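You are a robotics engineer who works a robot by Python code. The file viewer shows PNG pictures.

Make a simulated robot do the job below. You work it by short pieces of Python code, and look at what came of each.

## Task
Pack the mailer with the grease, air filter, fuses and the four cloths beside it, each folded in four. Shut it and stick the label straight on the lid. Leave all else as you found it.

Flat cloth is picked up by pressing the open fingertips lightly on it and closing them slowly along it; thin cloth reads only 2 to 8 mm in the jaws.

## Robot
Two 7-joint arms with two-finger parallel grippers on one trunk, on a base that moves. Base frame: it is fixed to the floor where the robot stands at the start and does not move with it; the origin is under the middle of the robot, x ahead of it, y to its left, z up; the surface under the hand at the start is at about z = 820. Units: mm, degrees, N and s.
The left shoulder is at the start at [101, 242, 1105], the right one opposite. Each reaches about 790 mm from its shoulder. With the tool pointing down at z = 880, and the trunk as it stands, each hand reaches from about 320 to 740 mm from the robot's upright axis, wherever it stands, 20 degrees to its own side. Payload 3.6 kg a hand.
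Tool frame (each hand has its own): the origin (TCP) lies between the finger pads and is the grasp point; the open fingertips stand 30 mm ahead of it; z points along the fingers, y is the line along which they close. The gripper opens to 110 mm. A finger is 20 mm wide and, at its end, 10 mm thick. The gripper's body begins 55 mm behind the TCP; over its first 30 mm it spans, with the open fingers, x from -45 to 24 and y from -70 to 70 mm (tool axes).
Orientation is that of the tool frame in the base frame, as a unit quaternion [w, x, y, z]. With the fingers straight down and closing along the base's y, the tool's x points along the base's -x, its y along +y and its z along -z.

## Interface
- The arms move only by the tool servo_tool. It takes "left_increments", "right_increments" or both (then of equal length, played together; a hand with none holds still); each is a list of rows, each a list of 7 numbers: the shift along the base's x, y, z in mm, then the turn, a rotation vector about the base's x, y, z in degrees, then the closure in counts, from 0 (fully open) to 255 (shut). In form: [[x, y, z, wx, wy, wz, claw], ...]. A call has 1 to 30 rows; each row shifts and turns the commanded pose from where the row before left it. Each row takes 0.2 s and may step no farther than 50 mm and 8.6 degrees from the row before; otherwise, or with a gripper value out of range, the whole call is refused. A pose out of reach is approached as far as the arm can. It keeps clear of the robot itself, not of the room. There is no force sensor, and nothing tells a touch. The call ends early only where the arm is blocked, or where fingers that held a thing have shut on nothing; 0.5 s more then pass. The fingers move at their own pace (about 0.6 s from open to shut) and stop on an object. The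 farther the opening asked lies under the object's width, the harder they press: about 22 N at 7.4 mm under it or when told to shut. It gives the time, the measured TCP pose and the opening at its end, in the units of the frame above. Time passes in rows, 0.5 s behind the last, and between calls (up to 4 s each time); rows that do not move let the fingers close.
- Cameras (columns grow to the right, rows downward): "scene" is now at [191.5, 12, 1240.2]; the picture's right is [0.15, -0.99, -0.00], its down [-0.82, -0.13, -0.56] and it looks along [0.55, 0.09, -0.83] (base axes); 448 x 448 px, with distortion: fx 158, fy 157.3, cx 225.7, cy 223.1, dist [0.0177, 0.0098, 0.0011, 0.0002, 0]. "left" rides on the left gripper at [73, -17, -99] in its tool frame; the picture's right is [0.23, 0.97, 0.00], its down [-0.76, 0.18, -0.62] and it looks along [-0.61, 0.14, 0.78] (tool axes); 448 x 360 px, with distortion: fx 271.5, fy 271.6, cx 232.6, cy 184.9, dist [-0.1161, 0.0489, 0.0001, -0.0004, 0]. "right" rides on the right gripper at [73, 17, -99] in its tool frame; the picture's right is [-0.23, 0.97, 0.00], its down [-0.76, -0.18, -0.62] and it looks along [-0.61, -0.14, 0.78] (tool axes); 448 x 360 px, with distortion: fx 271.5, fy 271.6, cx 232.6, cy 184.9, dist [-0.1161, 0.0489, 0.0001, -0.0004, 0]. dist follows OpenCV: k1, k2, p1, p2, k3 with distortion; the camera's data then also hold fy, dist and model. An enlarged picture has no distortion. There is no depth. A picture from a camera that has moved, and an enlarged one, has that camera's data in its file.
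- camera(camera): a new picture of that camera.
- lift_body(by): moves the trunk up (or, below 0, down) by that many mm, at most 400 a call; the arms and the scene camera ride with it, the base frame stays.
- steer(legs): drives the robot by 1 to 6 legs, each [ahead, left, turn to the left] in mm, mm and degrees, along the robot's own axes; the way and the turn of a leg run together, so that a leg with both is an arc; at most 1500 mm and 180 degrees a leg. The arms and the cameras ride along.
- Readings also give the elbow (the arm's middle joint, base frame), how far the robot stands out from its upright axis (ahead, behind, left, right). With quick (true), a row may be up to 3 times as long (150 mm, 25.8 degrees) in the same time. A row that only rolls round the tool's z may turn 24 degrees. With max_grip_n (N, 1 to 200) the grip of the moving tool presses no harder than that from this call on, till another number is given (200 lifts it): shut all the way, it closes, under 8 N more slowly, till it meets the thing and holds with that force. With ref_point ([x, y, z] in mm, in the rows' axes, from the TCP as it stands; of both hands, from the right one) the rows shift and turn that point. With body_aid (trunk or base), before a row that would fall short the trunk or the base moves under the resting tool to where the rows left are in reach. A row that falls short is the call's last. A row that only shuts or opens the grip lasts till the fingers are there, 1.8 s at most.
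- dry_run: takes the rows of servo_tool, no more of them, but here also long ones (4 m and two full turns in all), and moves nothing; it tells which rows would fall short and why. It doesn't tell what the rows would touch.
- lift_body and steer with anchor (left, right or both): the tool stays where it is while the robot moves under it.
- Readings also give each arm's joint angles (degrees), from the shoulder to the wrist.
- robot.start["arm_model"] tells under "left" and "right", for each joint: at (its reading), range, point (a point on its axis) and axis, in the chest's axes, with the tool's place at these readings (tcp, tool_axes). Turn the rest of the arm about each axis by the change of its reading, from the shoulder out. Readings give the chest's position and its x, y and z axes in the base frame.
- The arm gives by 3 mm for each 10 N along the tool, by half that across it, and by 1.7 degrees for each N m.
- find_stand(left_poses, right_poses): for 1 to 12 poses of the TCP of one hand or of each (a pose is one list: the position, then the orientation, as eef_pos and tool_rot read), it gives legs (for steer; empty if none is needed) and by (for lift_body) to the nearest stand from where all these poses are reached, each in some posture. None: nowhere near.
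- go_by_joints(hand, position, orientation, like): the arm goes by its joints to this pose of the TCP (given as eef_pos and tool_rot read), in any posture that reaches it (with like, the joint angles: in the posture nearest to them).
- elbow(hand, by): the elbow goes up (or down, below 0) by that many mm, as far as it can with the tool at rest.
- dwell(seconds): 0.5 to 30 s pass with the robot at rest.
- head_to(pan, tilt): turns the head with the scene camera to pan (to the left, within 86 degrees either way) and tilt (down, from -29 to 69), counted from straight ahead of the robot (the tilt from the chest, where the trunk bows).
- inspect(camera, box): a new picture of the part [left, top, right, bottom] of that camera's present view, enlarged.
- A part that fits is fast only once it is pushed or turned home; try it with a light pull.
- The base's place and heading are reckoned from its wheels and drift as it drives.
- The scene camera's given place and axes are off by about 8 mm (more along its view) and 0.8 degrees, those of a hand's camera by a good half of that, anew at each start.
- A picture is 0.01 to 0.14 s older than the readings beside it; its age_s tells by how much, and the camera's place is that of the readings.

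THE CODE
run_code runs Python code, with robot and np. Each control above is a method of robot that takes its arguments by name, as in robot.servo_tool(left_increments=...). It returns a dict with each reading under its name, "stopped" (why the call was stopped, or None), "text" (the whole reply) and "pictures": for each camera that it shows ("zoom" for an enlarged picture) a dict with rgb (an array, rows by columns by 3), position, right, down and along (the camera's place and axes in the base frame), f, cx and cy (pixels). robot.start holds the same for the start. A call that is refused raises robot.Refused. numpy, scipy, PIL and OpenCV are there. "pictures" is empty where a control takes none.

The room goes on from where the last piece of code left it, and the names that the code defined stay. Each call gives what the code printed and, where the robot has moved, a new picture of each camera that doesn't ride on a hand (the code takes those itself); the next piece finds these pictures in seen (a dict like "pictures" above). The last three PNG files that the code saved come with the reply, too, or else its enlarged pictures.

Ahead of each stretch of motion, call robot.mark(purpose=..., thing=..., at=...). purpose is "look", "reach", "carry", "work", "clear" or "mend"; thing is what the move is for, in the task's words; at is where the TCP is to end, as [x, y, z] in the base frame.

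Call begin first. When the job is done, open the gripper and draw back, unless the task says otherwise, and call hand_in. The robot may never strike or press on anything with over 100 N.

Request:
begin()

```text
The code runs in /workdir/runs/start0.
t: 0.0
left_eef_pos: [393.3, 216.5, 983.1]
left_tool_rot: [-0.002, -0.003, 1.0, 0.004]
left_finger_gap: 110.0
left_joint angles: [110.3, 56.2, -83.3, 131.2, 142.6, -120.1, 117.3]
left_elbow: [295.9, 485.2, 1133.9]
right_eef_pos: [381.2, -154.8, 982.0]
right_tool_rot: [-0.002, 0.002, 1.0, 0.002]
right_finger_gap: 110.0
right_joint angles: [111.2, 44.7, -84.1, 131.4, -116.5, 116.1, -130.9]
right_elbow: [340.0, -440.0, 1142.8]
trunk travel left (down, up): [-223.0, 541.0]
robot x, y, heading: [-1.3, 3.2, 0.1]
stands out: [450.0, 270.0, 550.0, 500.0]
chest position: [81.8, 0.2, 1109.3]
chest axes: [[0.9741, 0.0, -0.2261], [0.0, 1.0, 0.0], [0.2261, 0.0, 0.9741]]
head pan, tilt: [8.9, 55.8]
at 0 s; pictures: scene
```

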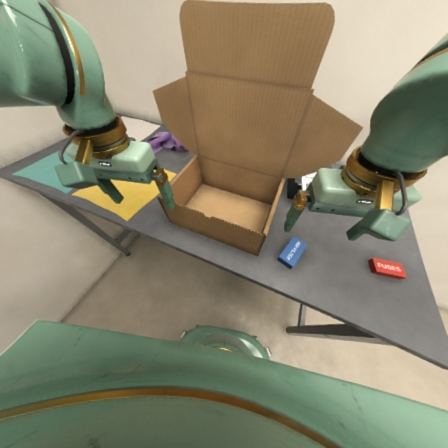

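```python
import numpy as np, cv2
from PIL import Image
print(robot.start.keys())
for k,v in robot.start.items():
    if k not in('pictures','text'): print(k,v)
print(robot.start['text'])
p=robot.start['pictures']['scene']
print({k:v for k,v in p.items() if k!='rgb'})
def save(p,name,scale=1):
    im=Image.fromarray(p['rgb'])
    if scale!=1: im=im.resize((int(im.width*scale),int(im.height*scale)),Image.LANCZOS)
    im.save(name)
r=robot.camera(camera='scene'); save(r['pictures']['scene'],'s.png',2.5)
r=robot.camera(camera='left'); pl0=r['pictures']['left']; save(pl0,'l.png',2)
r=robot.camera(camera='right'); pr0=r['pictures']['right']; save(pr0,'r.png',2)
print({k:v for k,v in pr0.items() if k!='rgb'})
```

```text
dict_keys(['stopped', 'text', 't', 'left_eef_pos', 'left_tool_rot', 'left_finger_gap', 'left_joint angles', 'left_elbow', 'right_eef_pos', 'right_tool_rot', 'right_finger_gap', 'right_joint angles', 'right_elbow', 'trunk travel left (down, up)', 'robot x, y, heading', 'stands out', 'chest position', 'chest axes', 'head pan, tilt', 'pictures', 'arm_model'])
stopped None
t 0.0
left_eef_pos [393.3, 216.5, 983.1]
left_tool_rot [-0.002, -0.003, 1.0, 0.004]
left_finger_gap 110.0
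left_joint angles [110.3, 56.2, -83.3, 131.2, 142.6, -120.1, 117.3]
left_elbow [295.9, 485.2, 1133.9]
right_eef_pos [381.2, -154.8, 982.0]
right_tool_rot [-0.002, 0.002, 1.0, 0.002]
right_finger_gap 110.0
right_joint angles [111.2, 44.7, -84.1, 131.4, -116.5, 116.1, -130.9]
right_elbow [340.0, -440.0, 1142.8]
trunk travel left (down, up) [-223.0, 541.0]
robot x, y, heading [-1.3, 3.2, 0.1]
stands out [450.0, 270.0, 550.0, 500.0]
chest position [81.8, 0.2, 1109.3]
chest axes [[0.9741, 0.0, -0.2261], [0.0, 1.0, 0.0], [0.2261, 0.0, 0.9741]]
head pan, tilt [8.9, 55.8]
arm_model {'left': {'at': [110.31, 56.2, -83.34, 131.17, 142.56, -120.12, 117.26], 'range': [[-66.0, 170.0], [-23.0, 147.0], [-147.0, 147.0], [2.0, 144.0], [-164.0, 164.0], [-164.0, 164.0], [-172.0, 172.0]], 'point': [[19.3, 173.6, 0.2], [19.3, 241.7, 0.2], [68.1, 319.5, 18.3], [203.4, 484.8, 72.1], [248.2, 403.7, 99.6], [289.1, 215.1, 133.0], [301.3, 215.5, 79.4]], 'axis': [[0.0, -1.0, 0.0], [-0.3477, 0.0, 0.9376], [-0.5216, -0.831, -0.1934], [0.4357, -0.0645, -0.8978], [-0.2088, 0.963, -0.1705], [-0.8649, 0.3882, 0.3182], [-0.2226, -0.0066, 0.9749]], 'slides': [False, False, False, False, False, False, False], 'tcp': [331.4, 216.4, -52.2], 'tool_axes': [[-0.9749, -0.0066, -0.2227], [-0.0079, 1.0, 0.005], [0.2226, 0.0066, -0.9749]]}, 'right': {'at': [111.2, 44.66, -84.13, 131.36, -116.53, 116.14, -130.9], 'range': [[-66.0, 170.0], [-23.0, 147.0], [-147.0, 147.0], [2.0, 144.0], [-164.0, 164.0], [-164.0, 164.0], [-172.0, 172.0]], 'point': [[19.3, -173.7, 0.2], [19.3, -241.7, 0.1], [81.4, -307.5, 24.3], [244.1, -440.4, 90.7], [272.6, -350.4, 111.5], [277.2, -155.5, 129.4], [289.5, -155.3, 75.8]], 'axis': [[0.0, -1.0, 0.0], [0.3622, 0.0, -0.9321], [0.663, -0.7029, 0.2576], [-0.4273, -0.0728, 0.9012], [0.0233, 0.9955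, 0.0914], [-0.5233, 0.5726, -0.6311], [0.2237, 0.0037, -0.9747]], 'slides': [False, False, False, False, False, False, False], 'tcp': [319.7, -154.8, -55.8], 'tool_axes': [[-0.9746, 0.0059, -0.2237], [0.0049, 1.0, 0.0049], [0.2237, 0.0037, -0.9747]]}}
t: 0.0
left_eef_pos: [393.3, 216.5, 983.1]
left_tool_rot: [-0.002, -0.003, 1.0, 0.004]
left_finger_gap: 110.0
left_joint angles: [110.3, 56.2, -83.3, 131.2, 142.6, -120.1, 117.3]
left_elbow: [295.9, 485.2, 1133.9]
right_eef_pos: [381.2, -154.8, 982.0]
right_tool_rot: [-0.002, 0.002, 1.0, 0.002]
right_finger_gap: 110.0
right_joint angles: [111.2, 44.7, -84.1, 131.4, -116.5, 116.1, -130.9]
right_elbow: [340.0, -440.0, 1142.8]
trunk travel left (down, up): [-223.0, 541.0]
robot x, y, heading: [-1.3, 3.2, 0.1]
stands out: [450.0, 270.0, 550.0, 500.0]
chest position: [81.8, 0.2, 1109.3]
chest axes: [[0.9741, 0.0, -0.2261], [0.0, 1.0, 0.0], [0.2261, 0.0, 0.9741]]
head pan, tilt: [8.9, 55.8]
{'position': array([ 191.5,   12. , 1240.2]), 'right': array([ 1.545e-01, -9.880e-01, -1.000e-04]), 'down': array([-0.8175, -0.1278, -0.5616]), 'along': array([ 0.5549,  0.0868, -0.8274]), 'f': 158.0, 'cx': 225.7, 'cy': 223.1, 'fy': 157.3, 'dist': array([0.0177, 0.0098, 0.0011, 0.0002, 0.    ]), 'model': 'radial', 'age_s': 0.095}
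{'position': array([ 308.1, -137.1, 1082.4]), 'right': array([0.2323, 0.9726, 0.0034]), 'down': array([ 0.7619, -0.1842,  0.6209]), 'along': array([ 0.6046, -0.1417, -0.7838]), 'f': 271.5, 'cx': 232.6, 'cy': 184.9, 'fy': 271.6, 'dist': array([-1.161e-01,  4.890e-02,  1.000e-04, -4.000e-04,  0.000e+00]), 'model': 'radial', 'age_s': 0.102}
at 0 s; pictures: s.png, l.png, r.png
```

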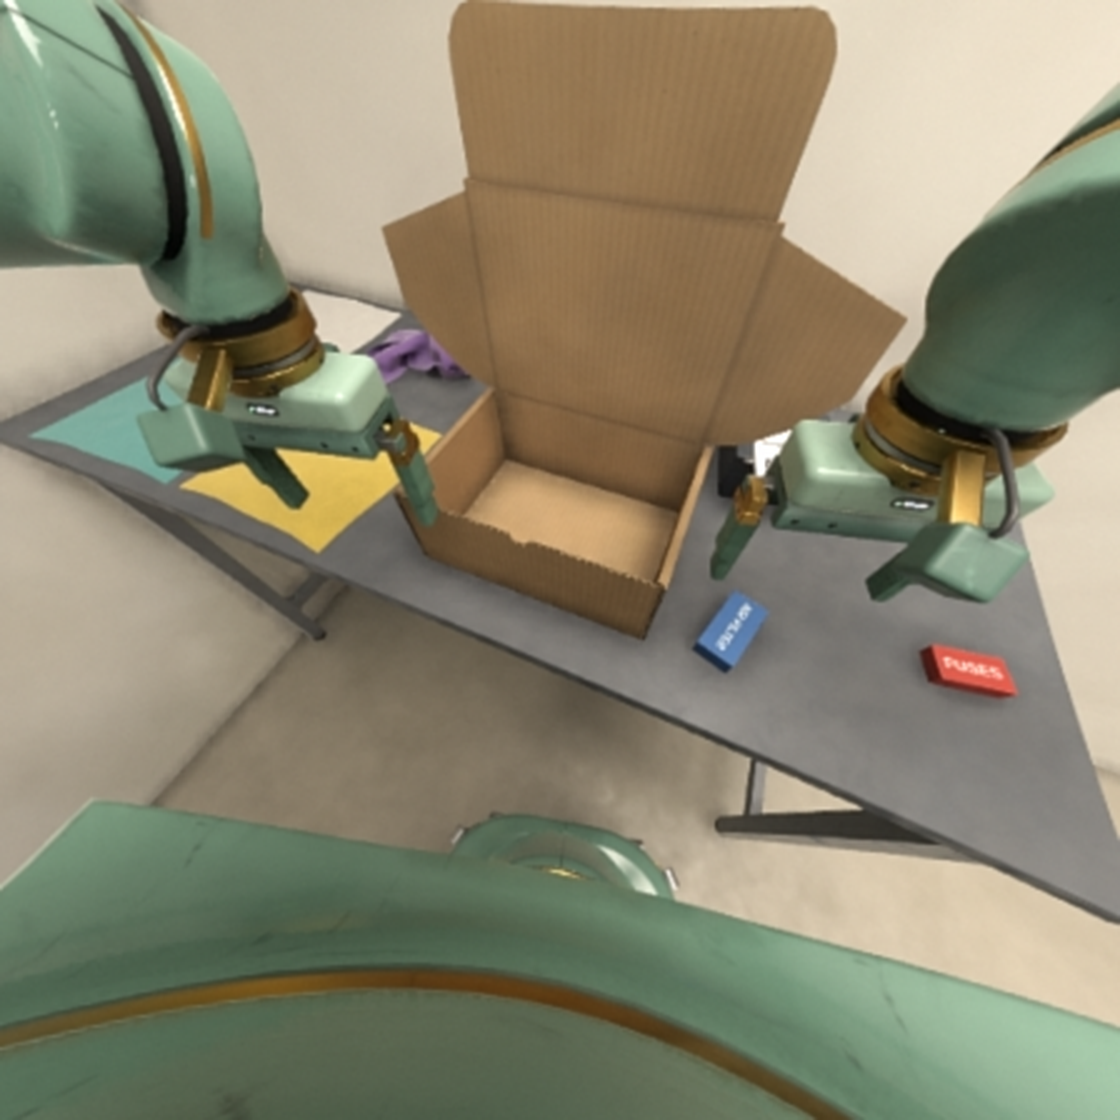

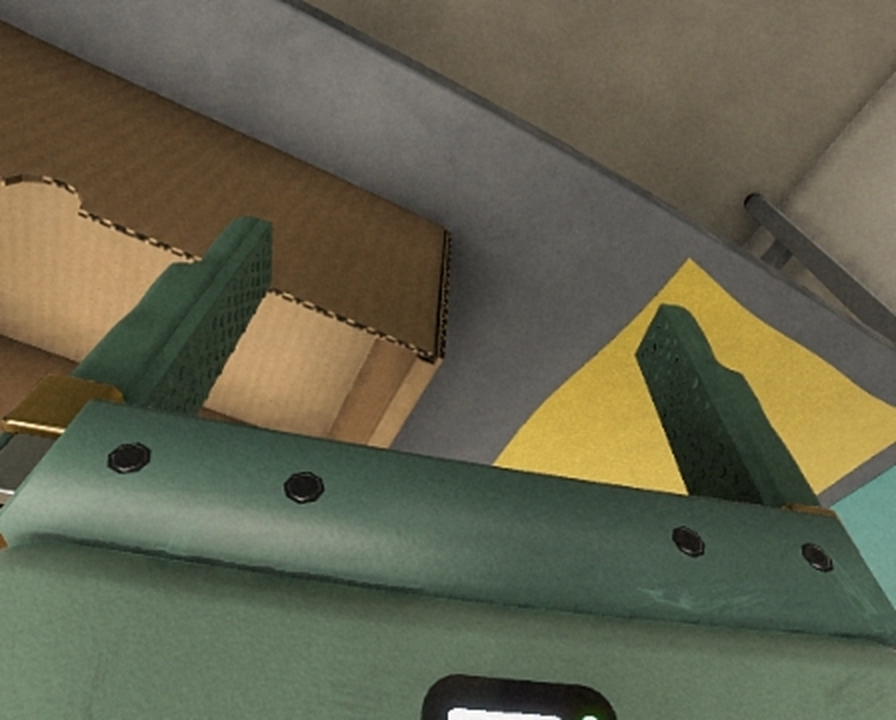

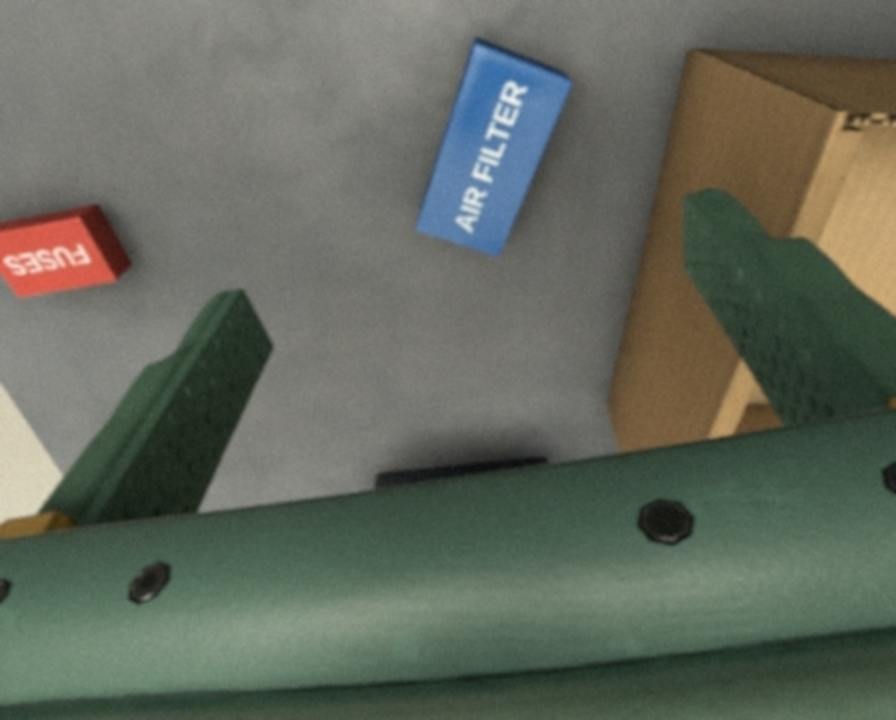

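```python
r=robot.inspect(camera='scene',box=[140,130,310,300]); z1=r['pictures']['zoom']; save(z1,'z1.png',2)
print(z1['rgb'].shape,{k:v for k,v in z1.items() if k!='rgb'})
r=robot.inspect(camera='scene',box=[0,70,200,270]); z2=r['pictures']['zoom']; save(z2,'z2.png',2)
r=robot.inspect(camera='scene',box=[260,120,448,308]); z3=r['pictures']['zoom']; save(z3,'z3.png',2)
```

```text
(448, 448, 3) {'position': array([ 191.5,   12. , 1240.2]), 'right': array([ 1.545e-01, -9.880e-01, -1.000e-04]), 'down': array([-0.8175, -0.1278, -0.5616]), 'along': array([ 0.5549,  0.0868, -0.8274]), 'f': 417.0, 'cx': 225.8, 'cy': 245.3, 'age_s': 0.095}
at 0 s; pictures: z1.png, z2.png, z3.png
```

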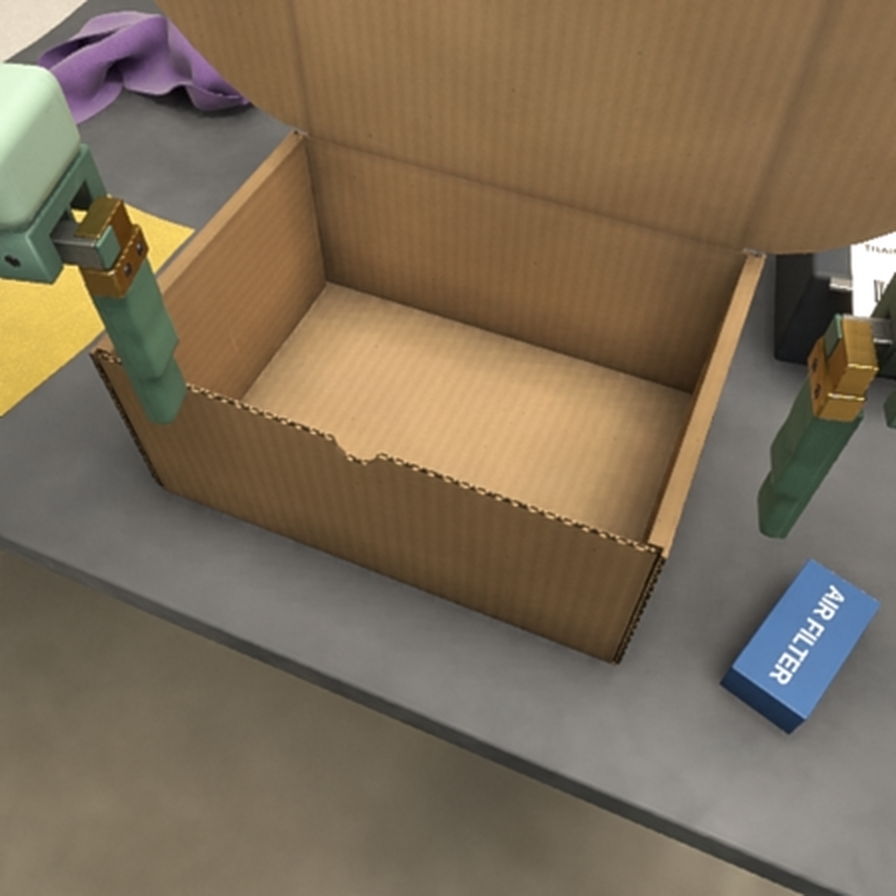

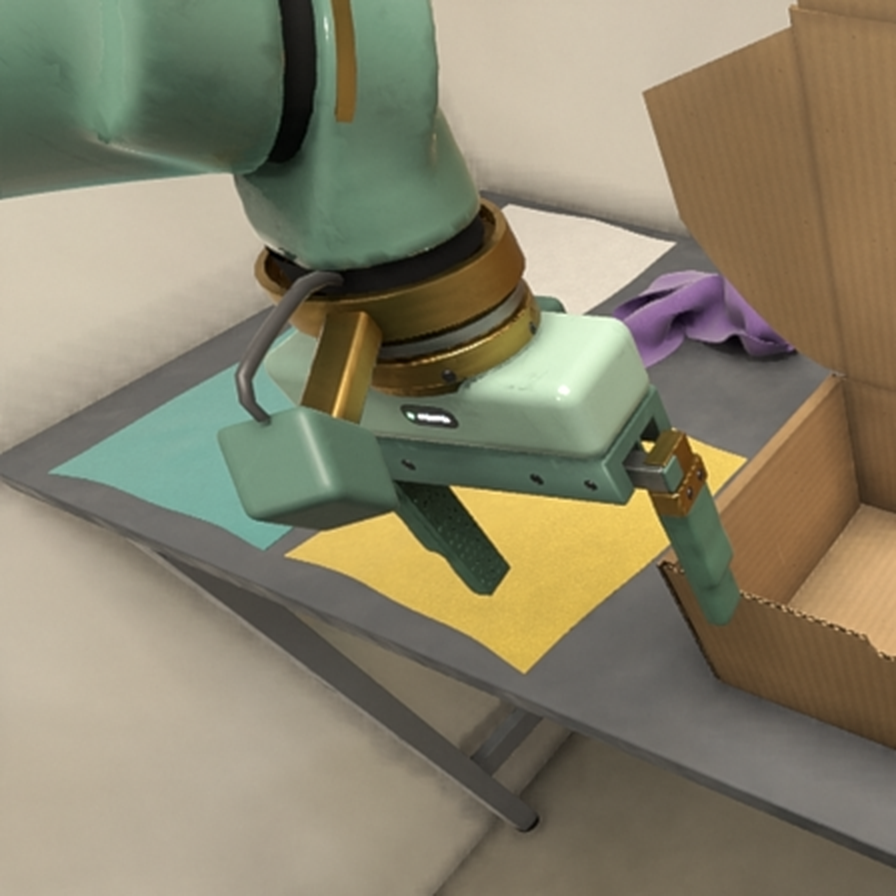

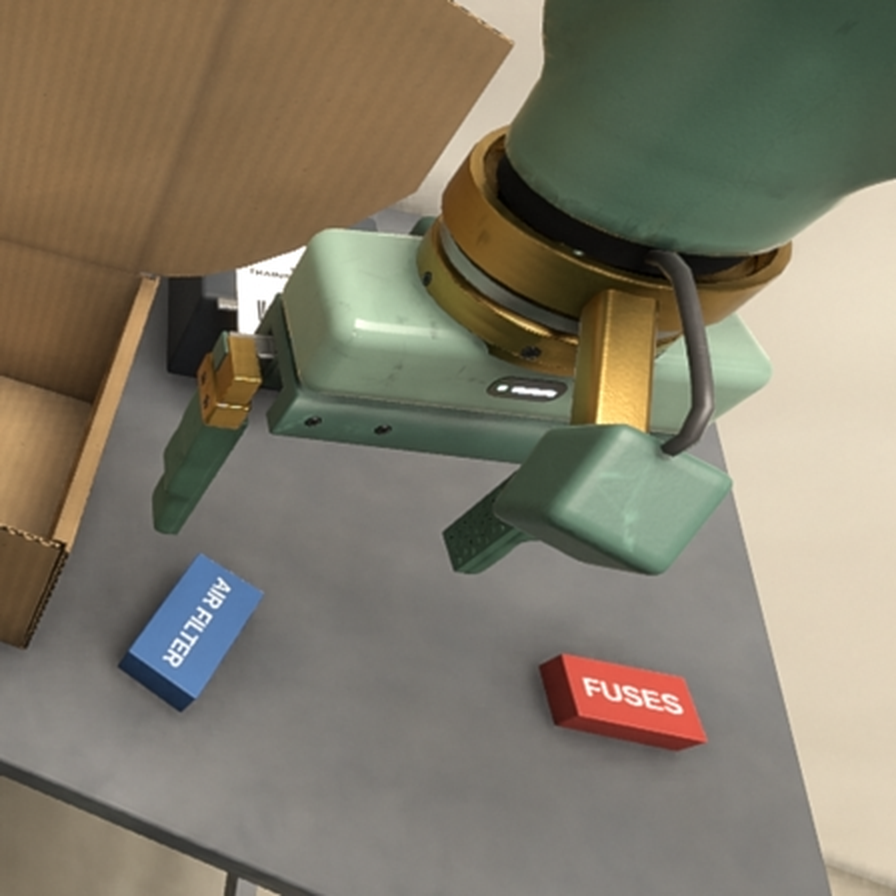

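```python
from scipy.spatial.transform import Rotation as Rot
def Kd(p):
    K=np.array([[p['f'],0,p['cx']],[0,p.get('fy',p['f']),p['cy']],[0,0,1.]])
    d=np.array(p['dist'],float) if 'dist' in p else np.zeros(5)
    return K,d
def Rc(p): return np.array([p['right'],p['down'],p['along']],float)
def ray(p,u,v):
    K,d=Kd(p)
    x=cv2.undistortPointsIter(np.array([[[u,v]]],float),K,d,None,None,(cv2.TERM_CRITERIA_COUNT,60,0))[0,0]
    w=Rc(p).T@np.array([x[0],x[1],1.]); return w/np.linalg.norm(w)
def onz(p,u,v,z=820,s=1):
    if s!=1: u=(u+.5)/s-.5; v=(v+.5)/s-.5
    w=ray(p,u,v); o=np.array(p['position'],float)
    return o+w*(z-o[2])/w[2]
def proj(p,P):
    P=np.atleast_2d(np.array(P,float)); K,d=Kd(p)
    c=(P-np.array(p['position']))@Rc(p).T
    zz=np.where(c[:,2]>1e-6,c[:,2],np.nan)
    x=c[:,0]/zz;y=c[:,1]/zz; r2=x*x+y*y
    k=1+d[0]*r2+d[1]*r2**2+d[4]*r2**3
    xd=x*k+2*d[2]*x*y+d[3]*(r2+2*x*x); yd=y*k+d[2]*(r2+2*y*y)+2*d[3]*x*y
    return np.stack([K[0,0]*xd+K[0,2],K[1,1]*yd+K[1,2]],1)
def tri(obs):
    A=np.zeros((3,3));b=np.zeros(3);L=[]
    for o in obs:
        p,u,v=o[:3]; s=o[3] if len(o)>3 else 1
        u=(u+.5)/s-.5; v=(v+.5)/s-.5
        w=ray(p,u,v);M=np.eye(3)-np.outer(w,w);c=np.array(p['position'],float);A+=M;b+=M@c;L.append((M,c))
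    X=np.linalg.solve(A,b)
    return X.round(1),[round(float(np.linalg.norm(M@(X-c))),1) for M,c in L]
def topview(p,x0,x1,y0,y1,z=820,res=1.0,grid=50,name=None):
    # image up=+x, left=+y
    xs=np.arange(x1,x0,-res); ys=np.arange(y1,y0,-res)
    X,Y=np.meshgrid(xs,ys,indexing='ij')
    uv=proj(p,np.stack([X.ravel(),Y.ravel(),np.full(X.size,z)],1))
    uv=np.nan_to_num(uv,nan=-10)
    im=cv2.remap(p['rgb'],uv[:,0].reshape(X.shape).astype('f4'),uv[:,1].reshape(X.shape).astype('f4'),cv2.INTER_CUBIC)
    im=np.ascontiguousarray(im)
    if grid:
        ov=im.copy()
        for gx in range(int(np.ceil(x0/grid))*grid,int(x1)+1,grid):
            r_=int(round((x1-gx)/res)); cv2.line(ov,(0,r_),(im.shape[1],r_),(255,255,255),1)
        for gy in range(int(np.ceil(y0/grid))*grid,int(y1)+1,grid):
            c_=int(round((y1-gy)/res)); cv2.line(ov,(c_,0),(c_,im.shape[0]),(255,255,255),1)
        im=cv2.addWeighted(im,.75,ov,.25,0)
        for gx in range(int(np.ceil(x0/grid))*grid,int(x1)+1,grid):
            r_=int(round((x1-gx)/res)); cv2.putText(im,str(gx),(2,r_-2),0,.4,(255,0,0),1)
        for gy in range(int(np.ceil(y0/grid))*grid,int(y1)+1,grid):
            c_=int(round((y1-gy)/res)); cv2.putText(im,str(gy),(c_+1,12),0,.35,(0,0,255),1)
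    if name: Image.fromarray(im).save(name)
    return im
ps0=robot.start['pictures']['scene']
topview(ps0,100,1200,-700,1100,res=1.5,grid=100,name='t.png')
for n,(u,v) in dict(fl=(165,488),fr=(617,662),bl=(327,282),br=(694,393)).items(): print(n,onz(z1,u,v,820,2))
for n,(u,v) in dict(a=(52,472),b=(263,549),c=(286,555),d=(525,673),e=(748,458),f=(675,242),g=(510,206),t0=(0,478),t1=(485,190)).items(): print(n,onz(z2,u,v,820,2))
# stereo corner
print(tri([(z1,617,662,2),(pr0,693,52,2)]))
print(tri([(z1,664,553,2),(pr0,838,112,2)]))
print(tri([(z1,165,488,2),(pl0,448,228,2)]))
print(tri([(z1,95,352,2),(pl0,442,360,2)]))
print(tri([(z2,525,673,2),(pl0,690,258,2)]))
print('air',tri([(z1,812,562,2),(pr0,497,255,2)]),tri([(z1,879,603,2),(pr0,418,232,2)]),tri([(z1,805,714,2),(pr0,476,42,2)]),tri([(z1,731,668,2),(pr0,571,79,2)]))
```

```text
fl [448.50083508 229.60996113 820.        ]
fr [377.82753828 -48.07069667 820.        ]
bl [642.36648915 175.43450943 820.        ]
br [575.55128117 -89.95506887 820.        ]
a [571.42486502 893.39642184 820.        ]
b [515.0296691  642.48922063 820.        ]
c [511.84552079 619.46094766 820.        ]
d [433.08017107 371.13517192 820.        ]
e [684.93276375 290.37097777 820.        ]
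f [1059.53626973  509.58399697  820.        ]
g [1118.67315932  757.2968973   820.        ]
t0 [557.36715058 931.70731761 820.        ]
t1 [1157.30266713  814.0604117   820.        ]
(array([364.4, -48.4, 835.2]), [6.7, 6.7])
(array([365.1, -48.7, 943.3]), [7.7, 7.7])
(array([426. , 215. , 849.5]), [4.1, 4.1])
(array([423.8, 214.9, 957.3]), [6.7, 6.7])
(array([391.6, 308.2, 893.2]), [0.7, 0.7])
air (array([ 432.7, -146.9,  846. ]), [6.7, 6.7]) (array([ 409.6, -177.9,  852.4]), [7.2, 7.2]) (array([ 338.7, -133. ,  865.6]), [8.4, 8.4]) (array([ 360.8, -101.5,  854.7]), [7.6, 7.6])
at 0 s; pictures: t.png
```

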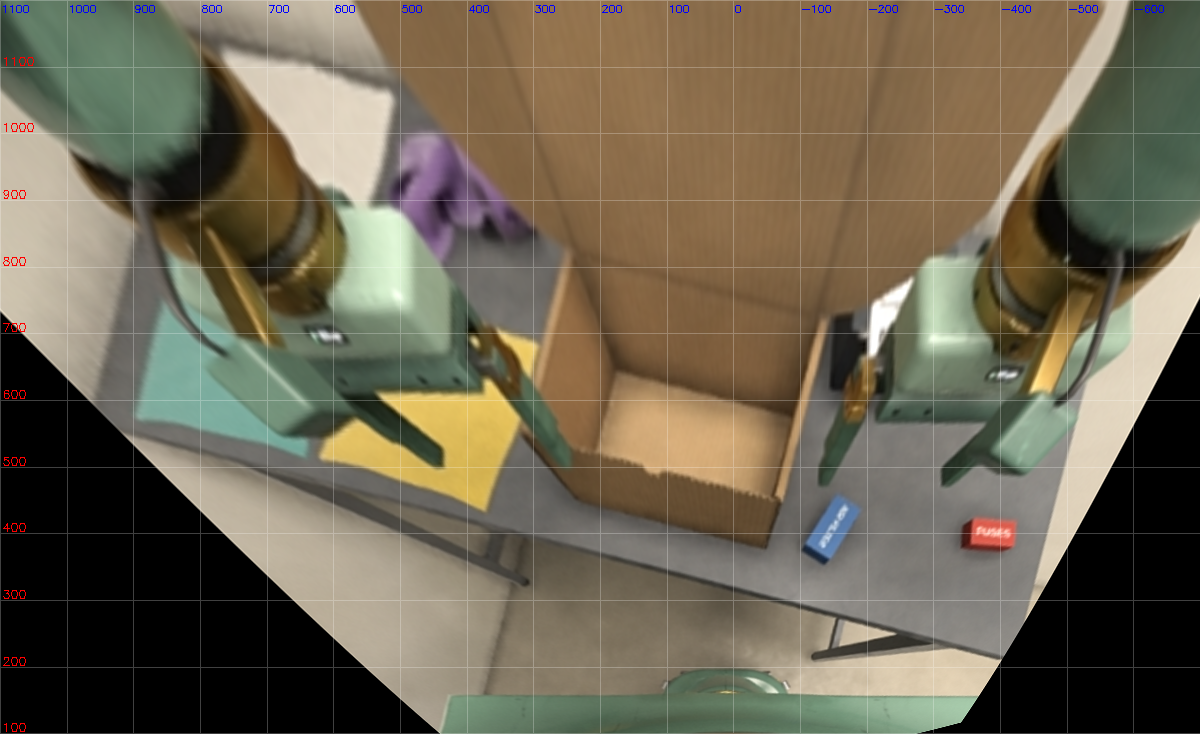

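```python
for n,(u,v) in dict(w1=(160,803),w2=(250,690),w3=(340,590),legL=(318,636),legR=(720,826),wr=(1100,768)).items(): print(n,onz(ps0,u,v,0,2.5))
r=robot.inspect(camera='scene',box=[140,0,380,240]); z4=r['pictures']['zoom']; save(z4,'z4.png',2)
r=robot.inspect(camera='scene',box=[130,110,205,185]); z5=r['pictures']['zoom']; save(z5,'z5.png',2)
r=robot.inspect(camera='scene',box=[270,150,345,225]); z6=r['pictures']['zoom']; save(z6,'z6.png',2)
```

```text
w1 [ 101.73161517 1061.95715266    0.        ]
w2 [ 395.13371848 1016.166207      0.        ]
w3 [764.38831648 916.36258644   0.        ]
legL [588.61142684 904.42794896   0.        ]
legR [ 261.17847767 -379.99949504    0.        ]
wr [  577.69084918 -1365.65796665     0.        ]
at 0 s; pictures: z4.png, z5.png, z6.png
```

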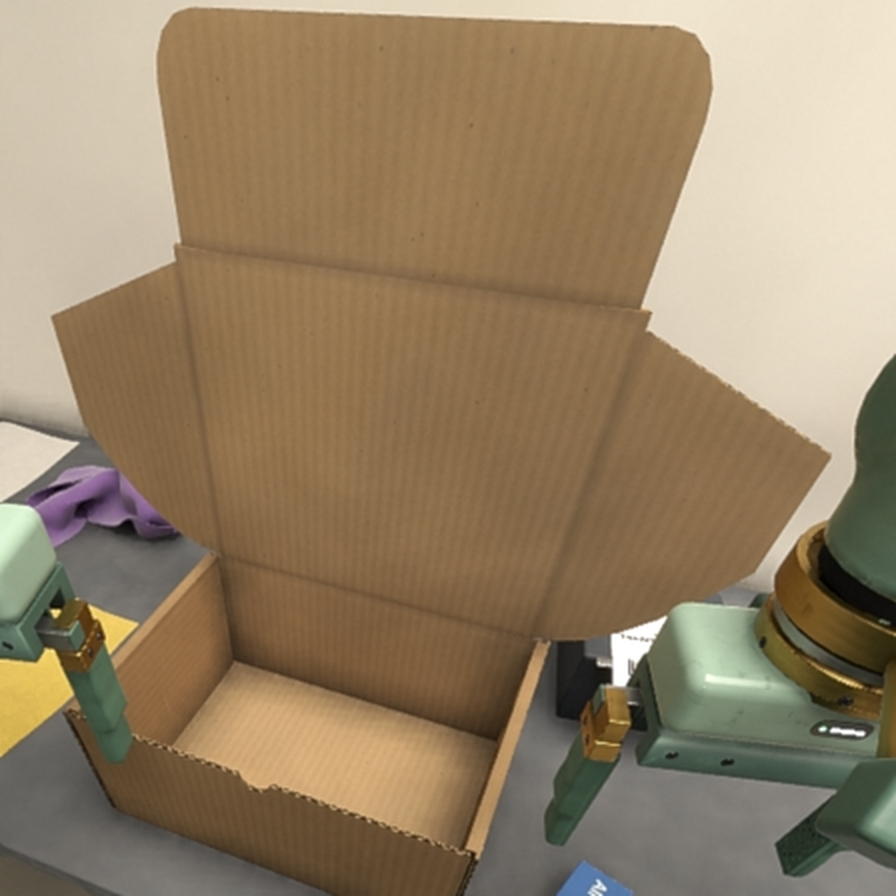

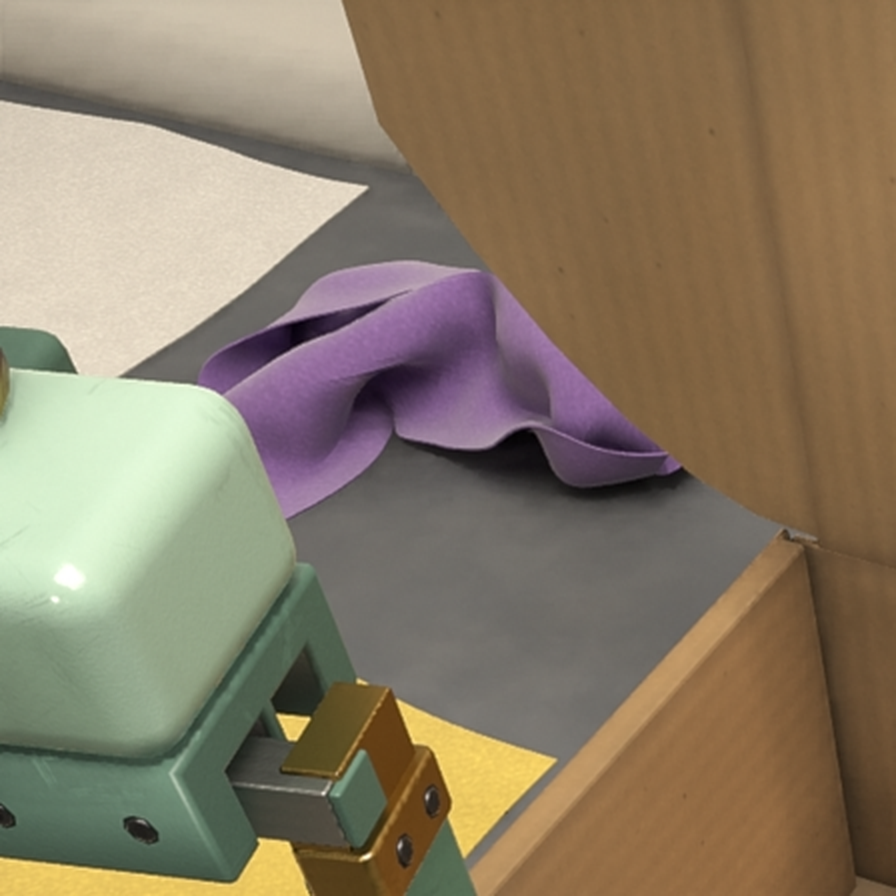

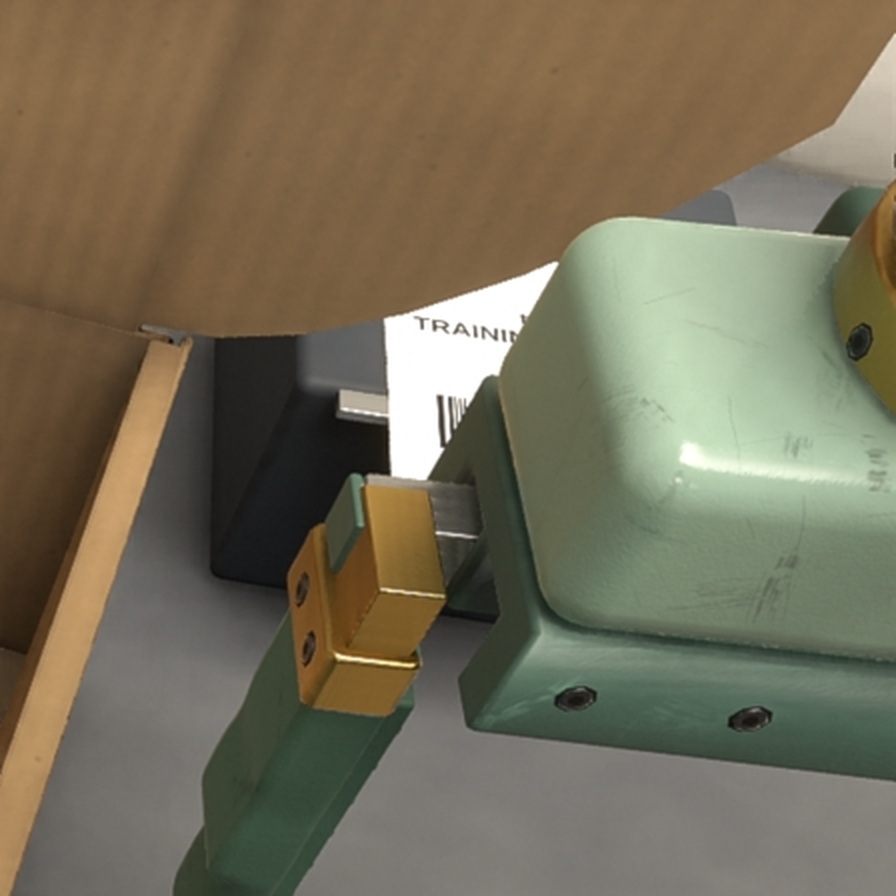

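```python
a=topview(ps0,150,950,-600,100,res=1,grid=100); b=topview(pr0,150,950,-600,100,res=1,grid=100)
Image.fromarray(np.hstack([a,b])).save('t.png')
r=robot.dry_run(right_increments=[[80,-170,20,0,0,0,0]])
print(r)
r=robot.find_stand(right_poses=[[600,-350,850,0,0,1,0]])
print(r)
import inspect as I
print([m for m in dir(robot) if not m.startswith('_')])
```

```text
{'stopped': None, 'text': 'every row is in reach', 'every row is in reach': '', 'pictures': {}}
{'stopped': None, 'text': 'legs: []\nby: -100.0', 'legs': [], 'by': -100.0, 'pictures': {}}
['Refused', 'start']
at 0 s; pictures: scene, t.png
```

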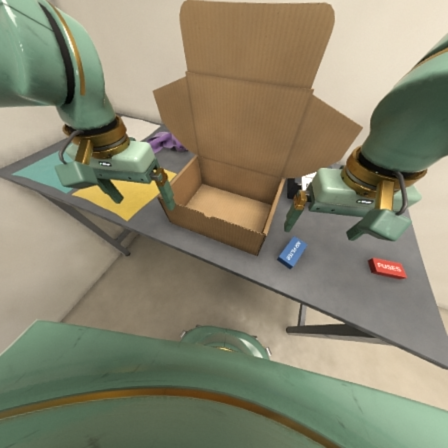

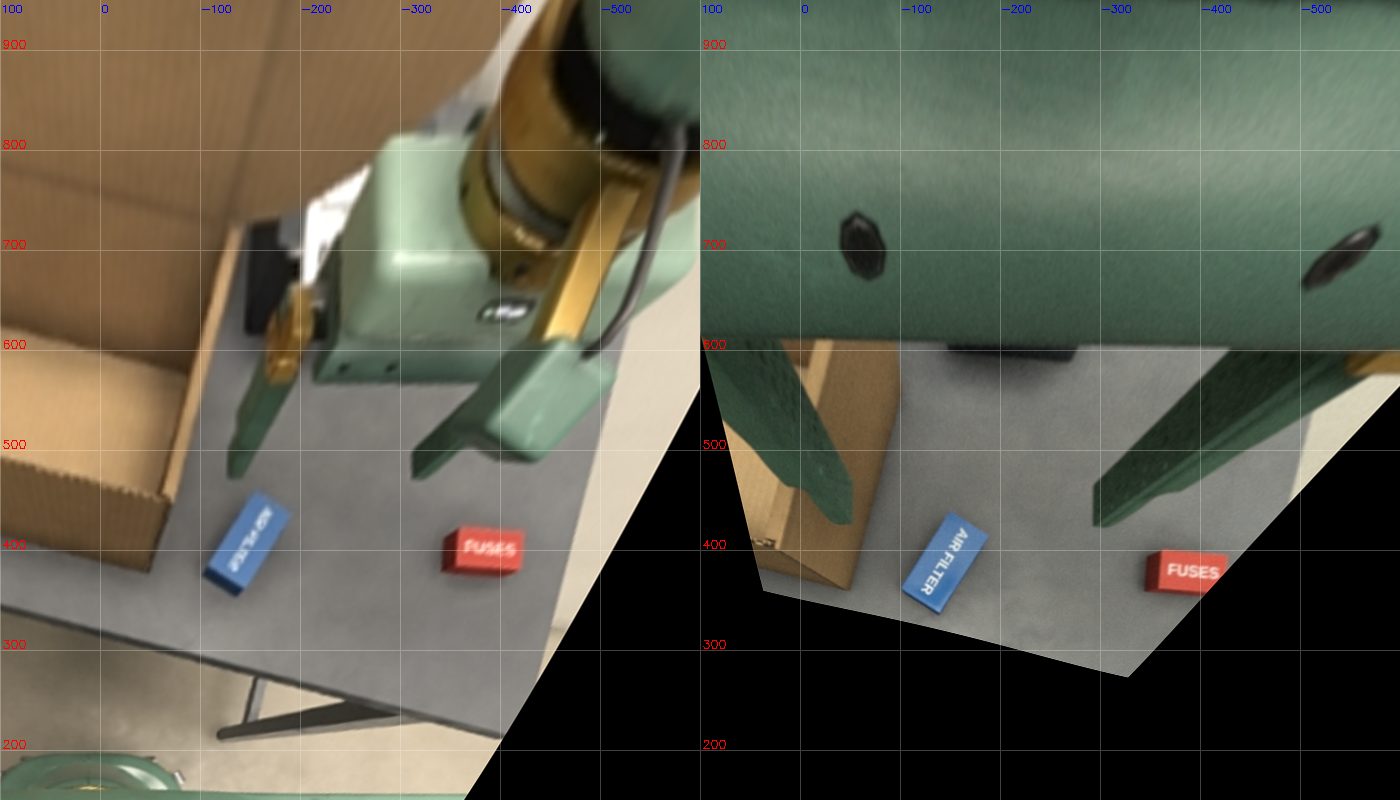

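```python
def qR(q): return Rot.from_quat([q[1],q[2],q[3],q[0]])
ST=dict(robot.start)
def tool(h,st=None):
    st=st or ST
    return np.array(st[h+'_eef_pos'],float),qR(st[h+'_tool_rot'])
def finger_pts(h,st=None,gap=None):
    st=st or ST
    P,R=tool(h,st); g=st[h+'_finger_gap'] if gap is None else gap
    out=[]
    for s in (1,-1):
        c=np.array([[10,s*g/2,30],[-10,s*g/2,30],[-10,s*(g/2+10),30],[10,s*(g/2+10),30],[10,s*g/2,0],[-10,s*g/2,0],[-10,s*(g/2+10),0],[10,s*(g/2+10),0]])
        out.append(P+R.apply(c))
    return out
def draw_fingers(p,st,s=2,hands=('left','right')):
    im=cv2.resize(p['rgb'],None,fx=s,fy=s,interpolation=cv2.INTER_CUBIC)
    for h in hands:
        for c in finger_pts(h,st):
            uv=proj(p,c)
            if np.isnan(uv).any() or np.abs(uv).max()>3000: continue
            uv=((uv+.5)*s-.5).round().astype(int)
            for i,j in [(0,1),(1,2),(2,3),(3,0),(0,4),(1,5),(2,6),(3,7)]: cv2.line(im,tuple(uv[i]),tuple(uv[j]),(255,0,0),1)
    return im
zs=[]
for h in('left','right'):
    for c in finger_pts(h):
        u,v=proj(ps0,c.mean(0))[0]
        z=robot.inspect(camera='scene',box=[int(u-20),int(v-20),int(u+20),int(v+20)])['pictures']['zoom']; zs.append(z)
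Image.fromarray(np.vstack([np.hstack([draw_fingers(z,ST,1) for z in zs[:2]]),np.hstack([draw_fingers(z,ST,1) for z in zs[2:]])])).save('a.png')
zh=[]
for h,p in(('left',pl0),('right',pr0)):
    for c in finger_pts(h):
        u,v=proj(p,c.mean(0))[0]
        z=robot.inspect(camera=h,box=[int(u-50),int(v-50),int(u+50),int(v+50)])['pictures']['zoom']; zh.append(z); print(z['rgb'].shape)
Image.fromarray(np.vstack([np.hstack([draw_fingers(z,ST,1,('left',)) for z in zh[:2]]),np.hstack([draw_fingers(z,ST,1,('right',)) for z in zh[2:]])])).save('b.png')
```

```text
(358, 448, 3)
(358, 448, 3)
(358, 448, 3)
(358, 448, 3)
at 0 s; pictures: a.png, b.png
```

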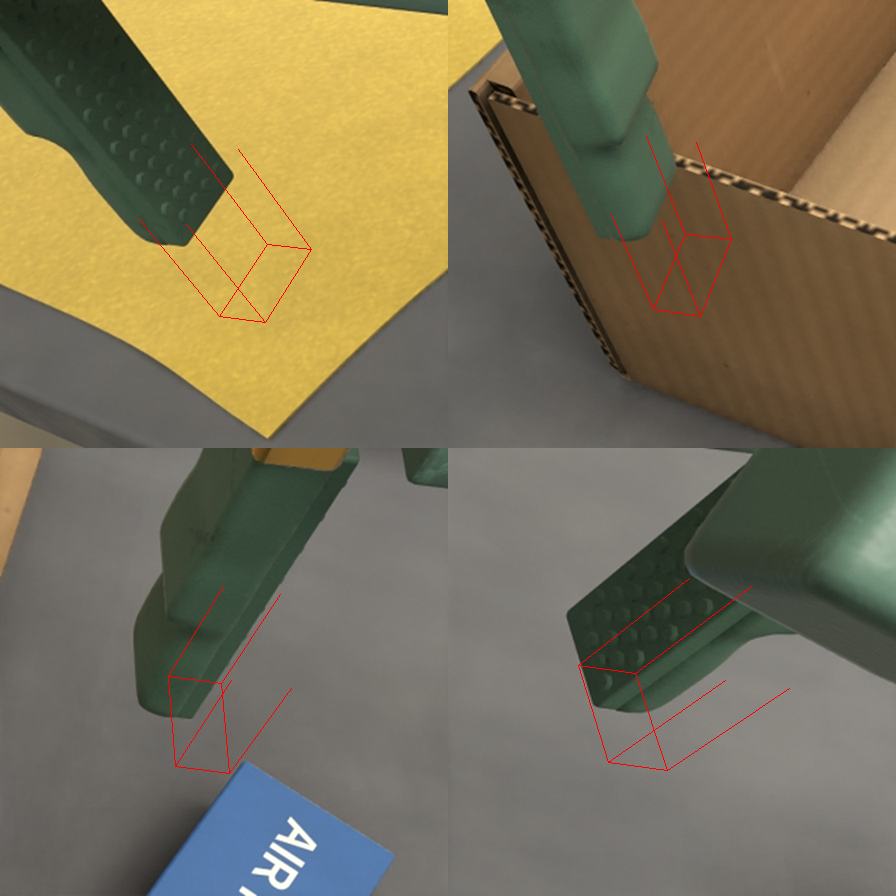

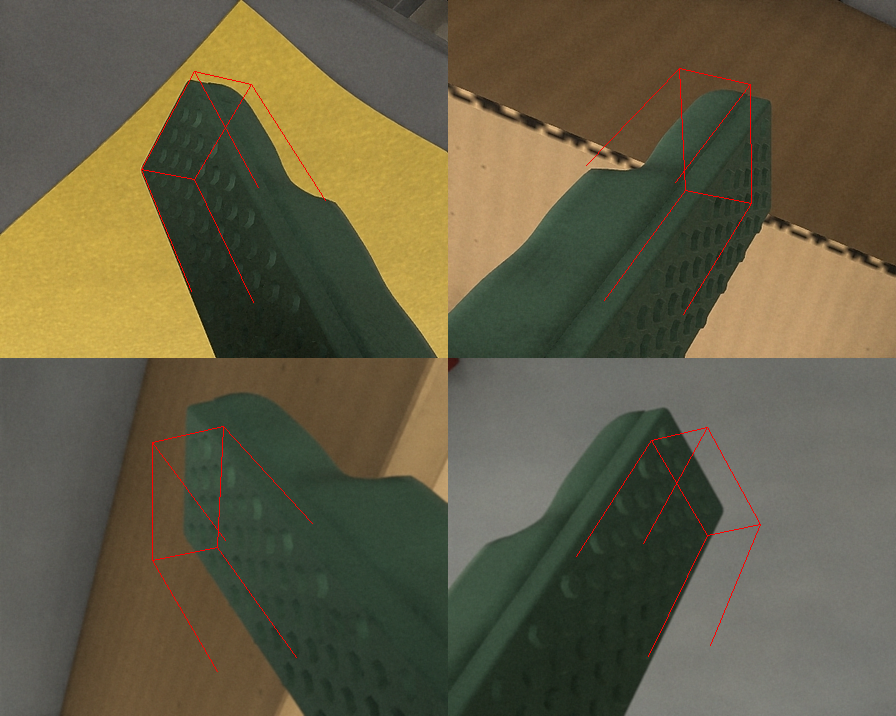

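```python
def zoom(cam,box): return robot.inspect(camera=cam,box=[int(round(b)) for b in box])['pictures']['zoom']
def ticks(im,step=100):
    im=np.ascontiguousarray(im)
    for x in range(0,im.shape[1],step):
        cv2.line(im,(x,0),(x,8),(255,0,0),1); cv2.putText(im,str(x),(x+2,18),0,.35,(255,0,0),1)
    for y in range(step,im.shape[0],step):
        cv2.line(im,(0,y),(8,y),(255,0,0),1); cv2.putText(im,str(y),(10,y+4),0,.35,(255,0,0),1)
    return im
def big(p,s=2): return cv2.resize(p['rgb'],None,fx=s,fy=s,interpolation=cv2.INTER_CUBIC)
def sv(im,n): Image.fromarray(im).save(n)
A1=zoom('scene',[245,215,320,290]); A2=zoom('scene',[355,235,420,300])
B1=zoom('right',[195,0,445,200]); B2=zoom('right',[0,70,120,166])
C1=zoom('left',[0,60,250,260]); A3=zoom('scene',[110,165,220,275])
C2=zoom('left',[200,80,400,240])
sv(np.hstack([big(A1),big(A2)]),'a.png'); sv(np.hstack([big(B1),big(B2)]),'b.png')
x=np.zeros((896,896,3),'u1'); y=big(C2); x[:y.shape[0]]=y
sv(np.hstack([big(A3),x]),'c.png')
```

```text
at 0 s; pictures: a.png, b.png, c.png
```

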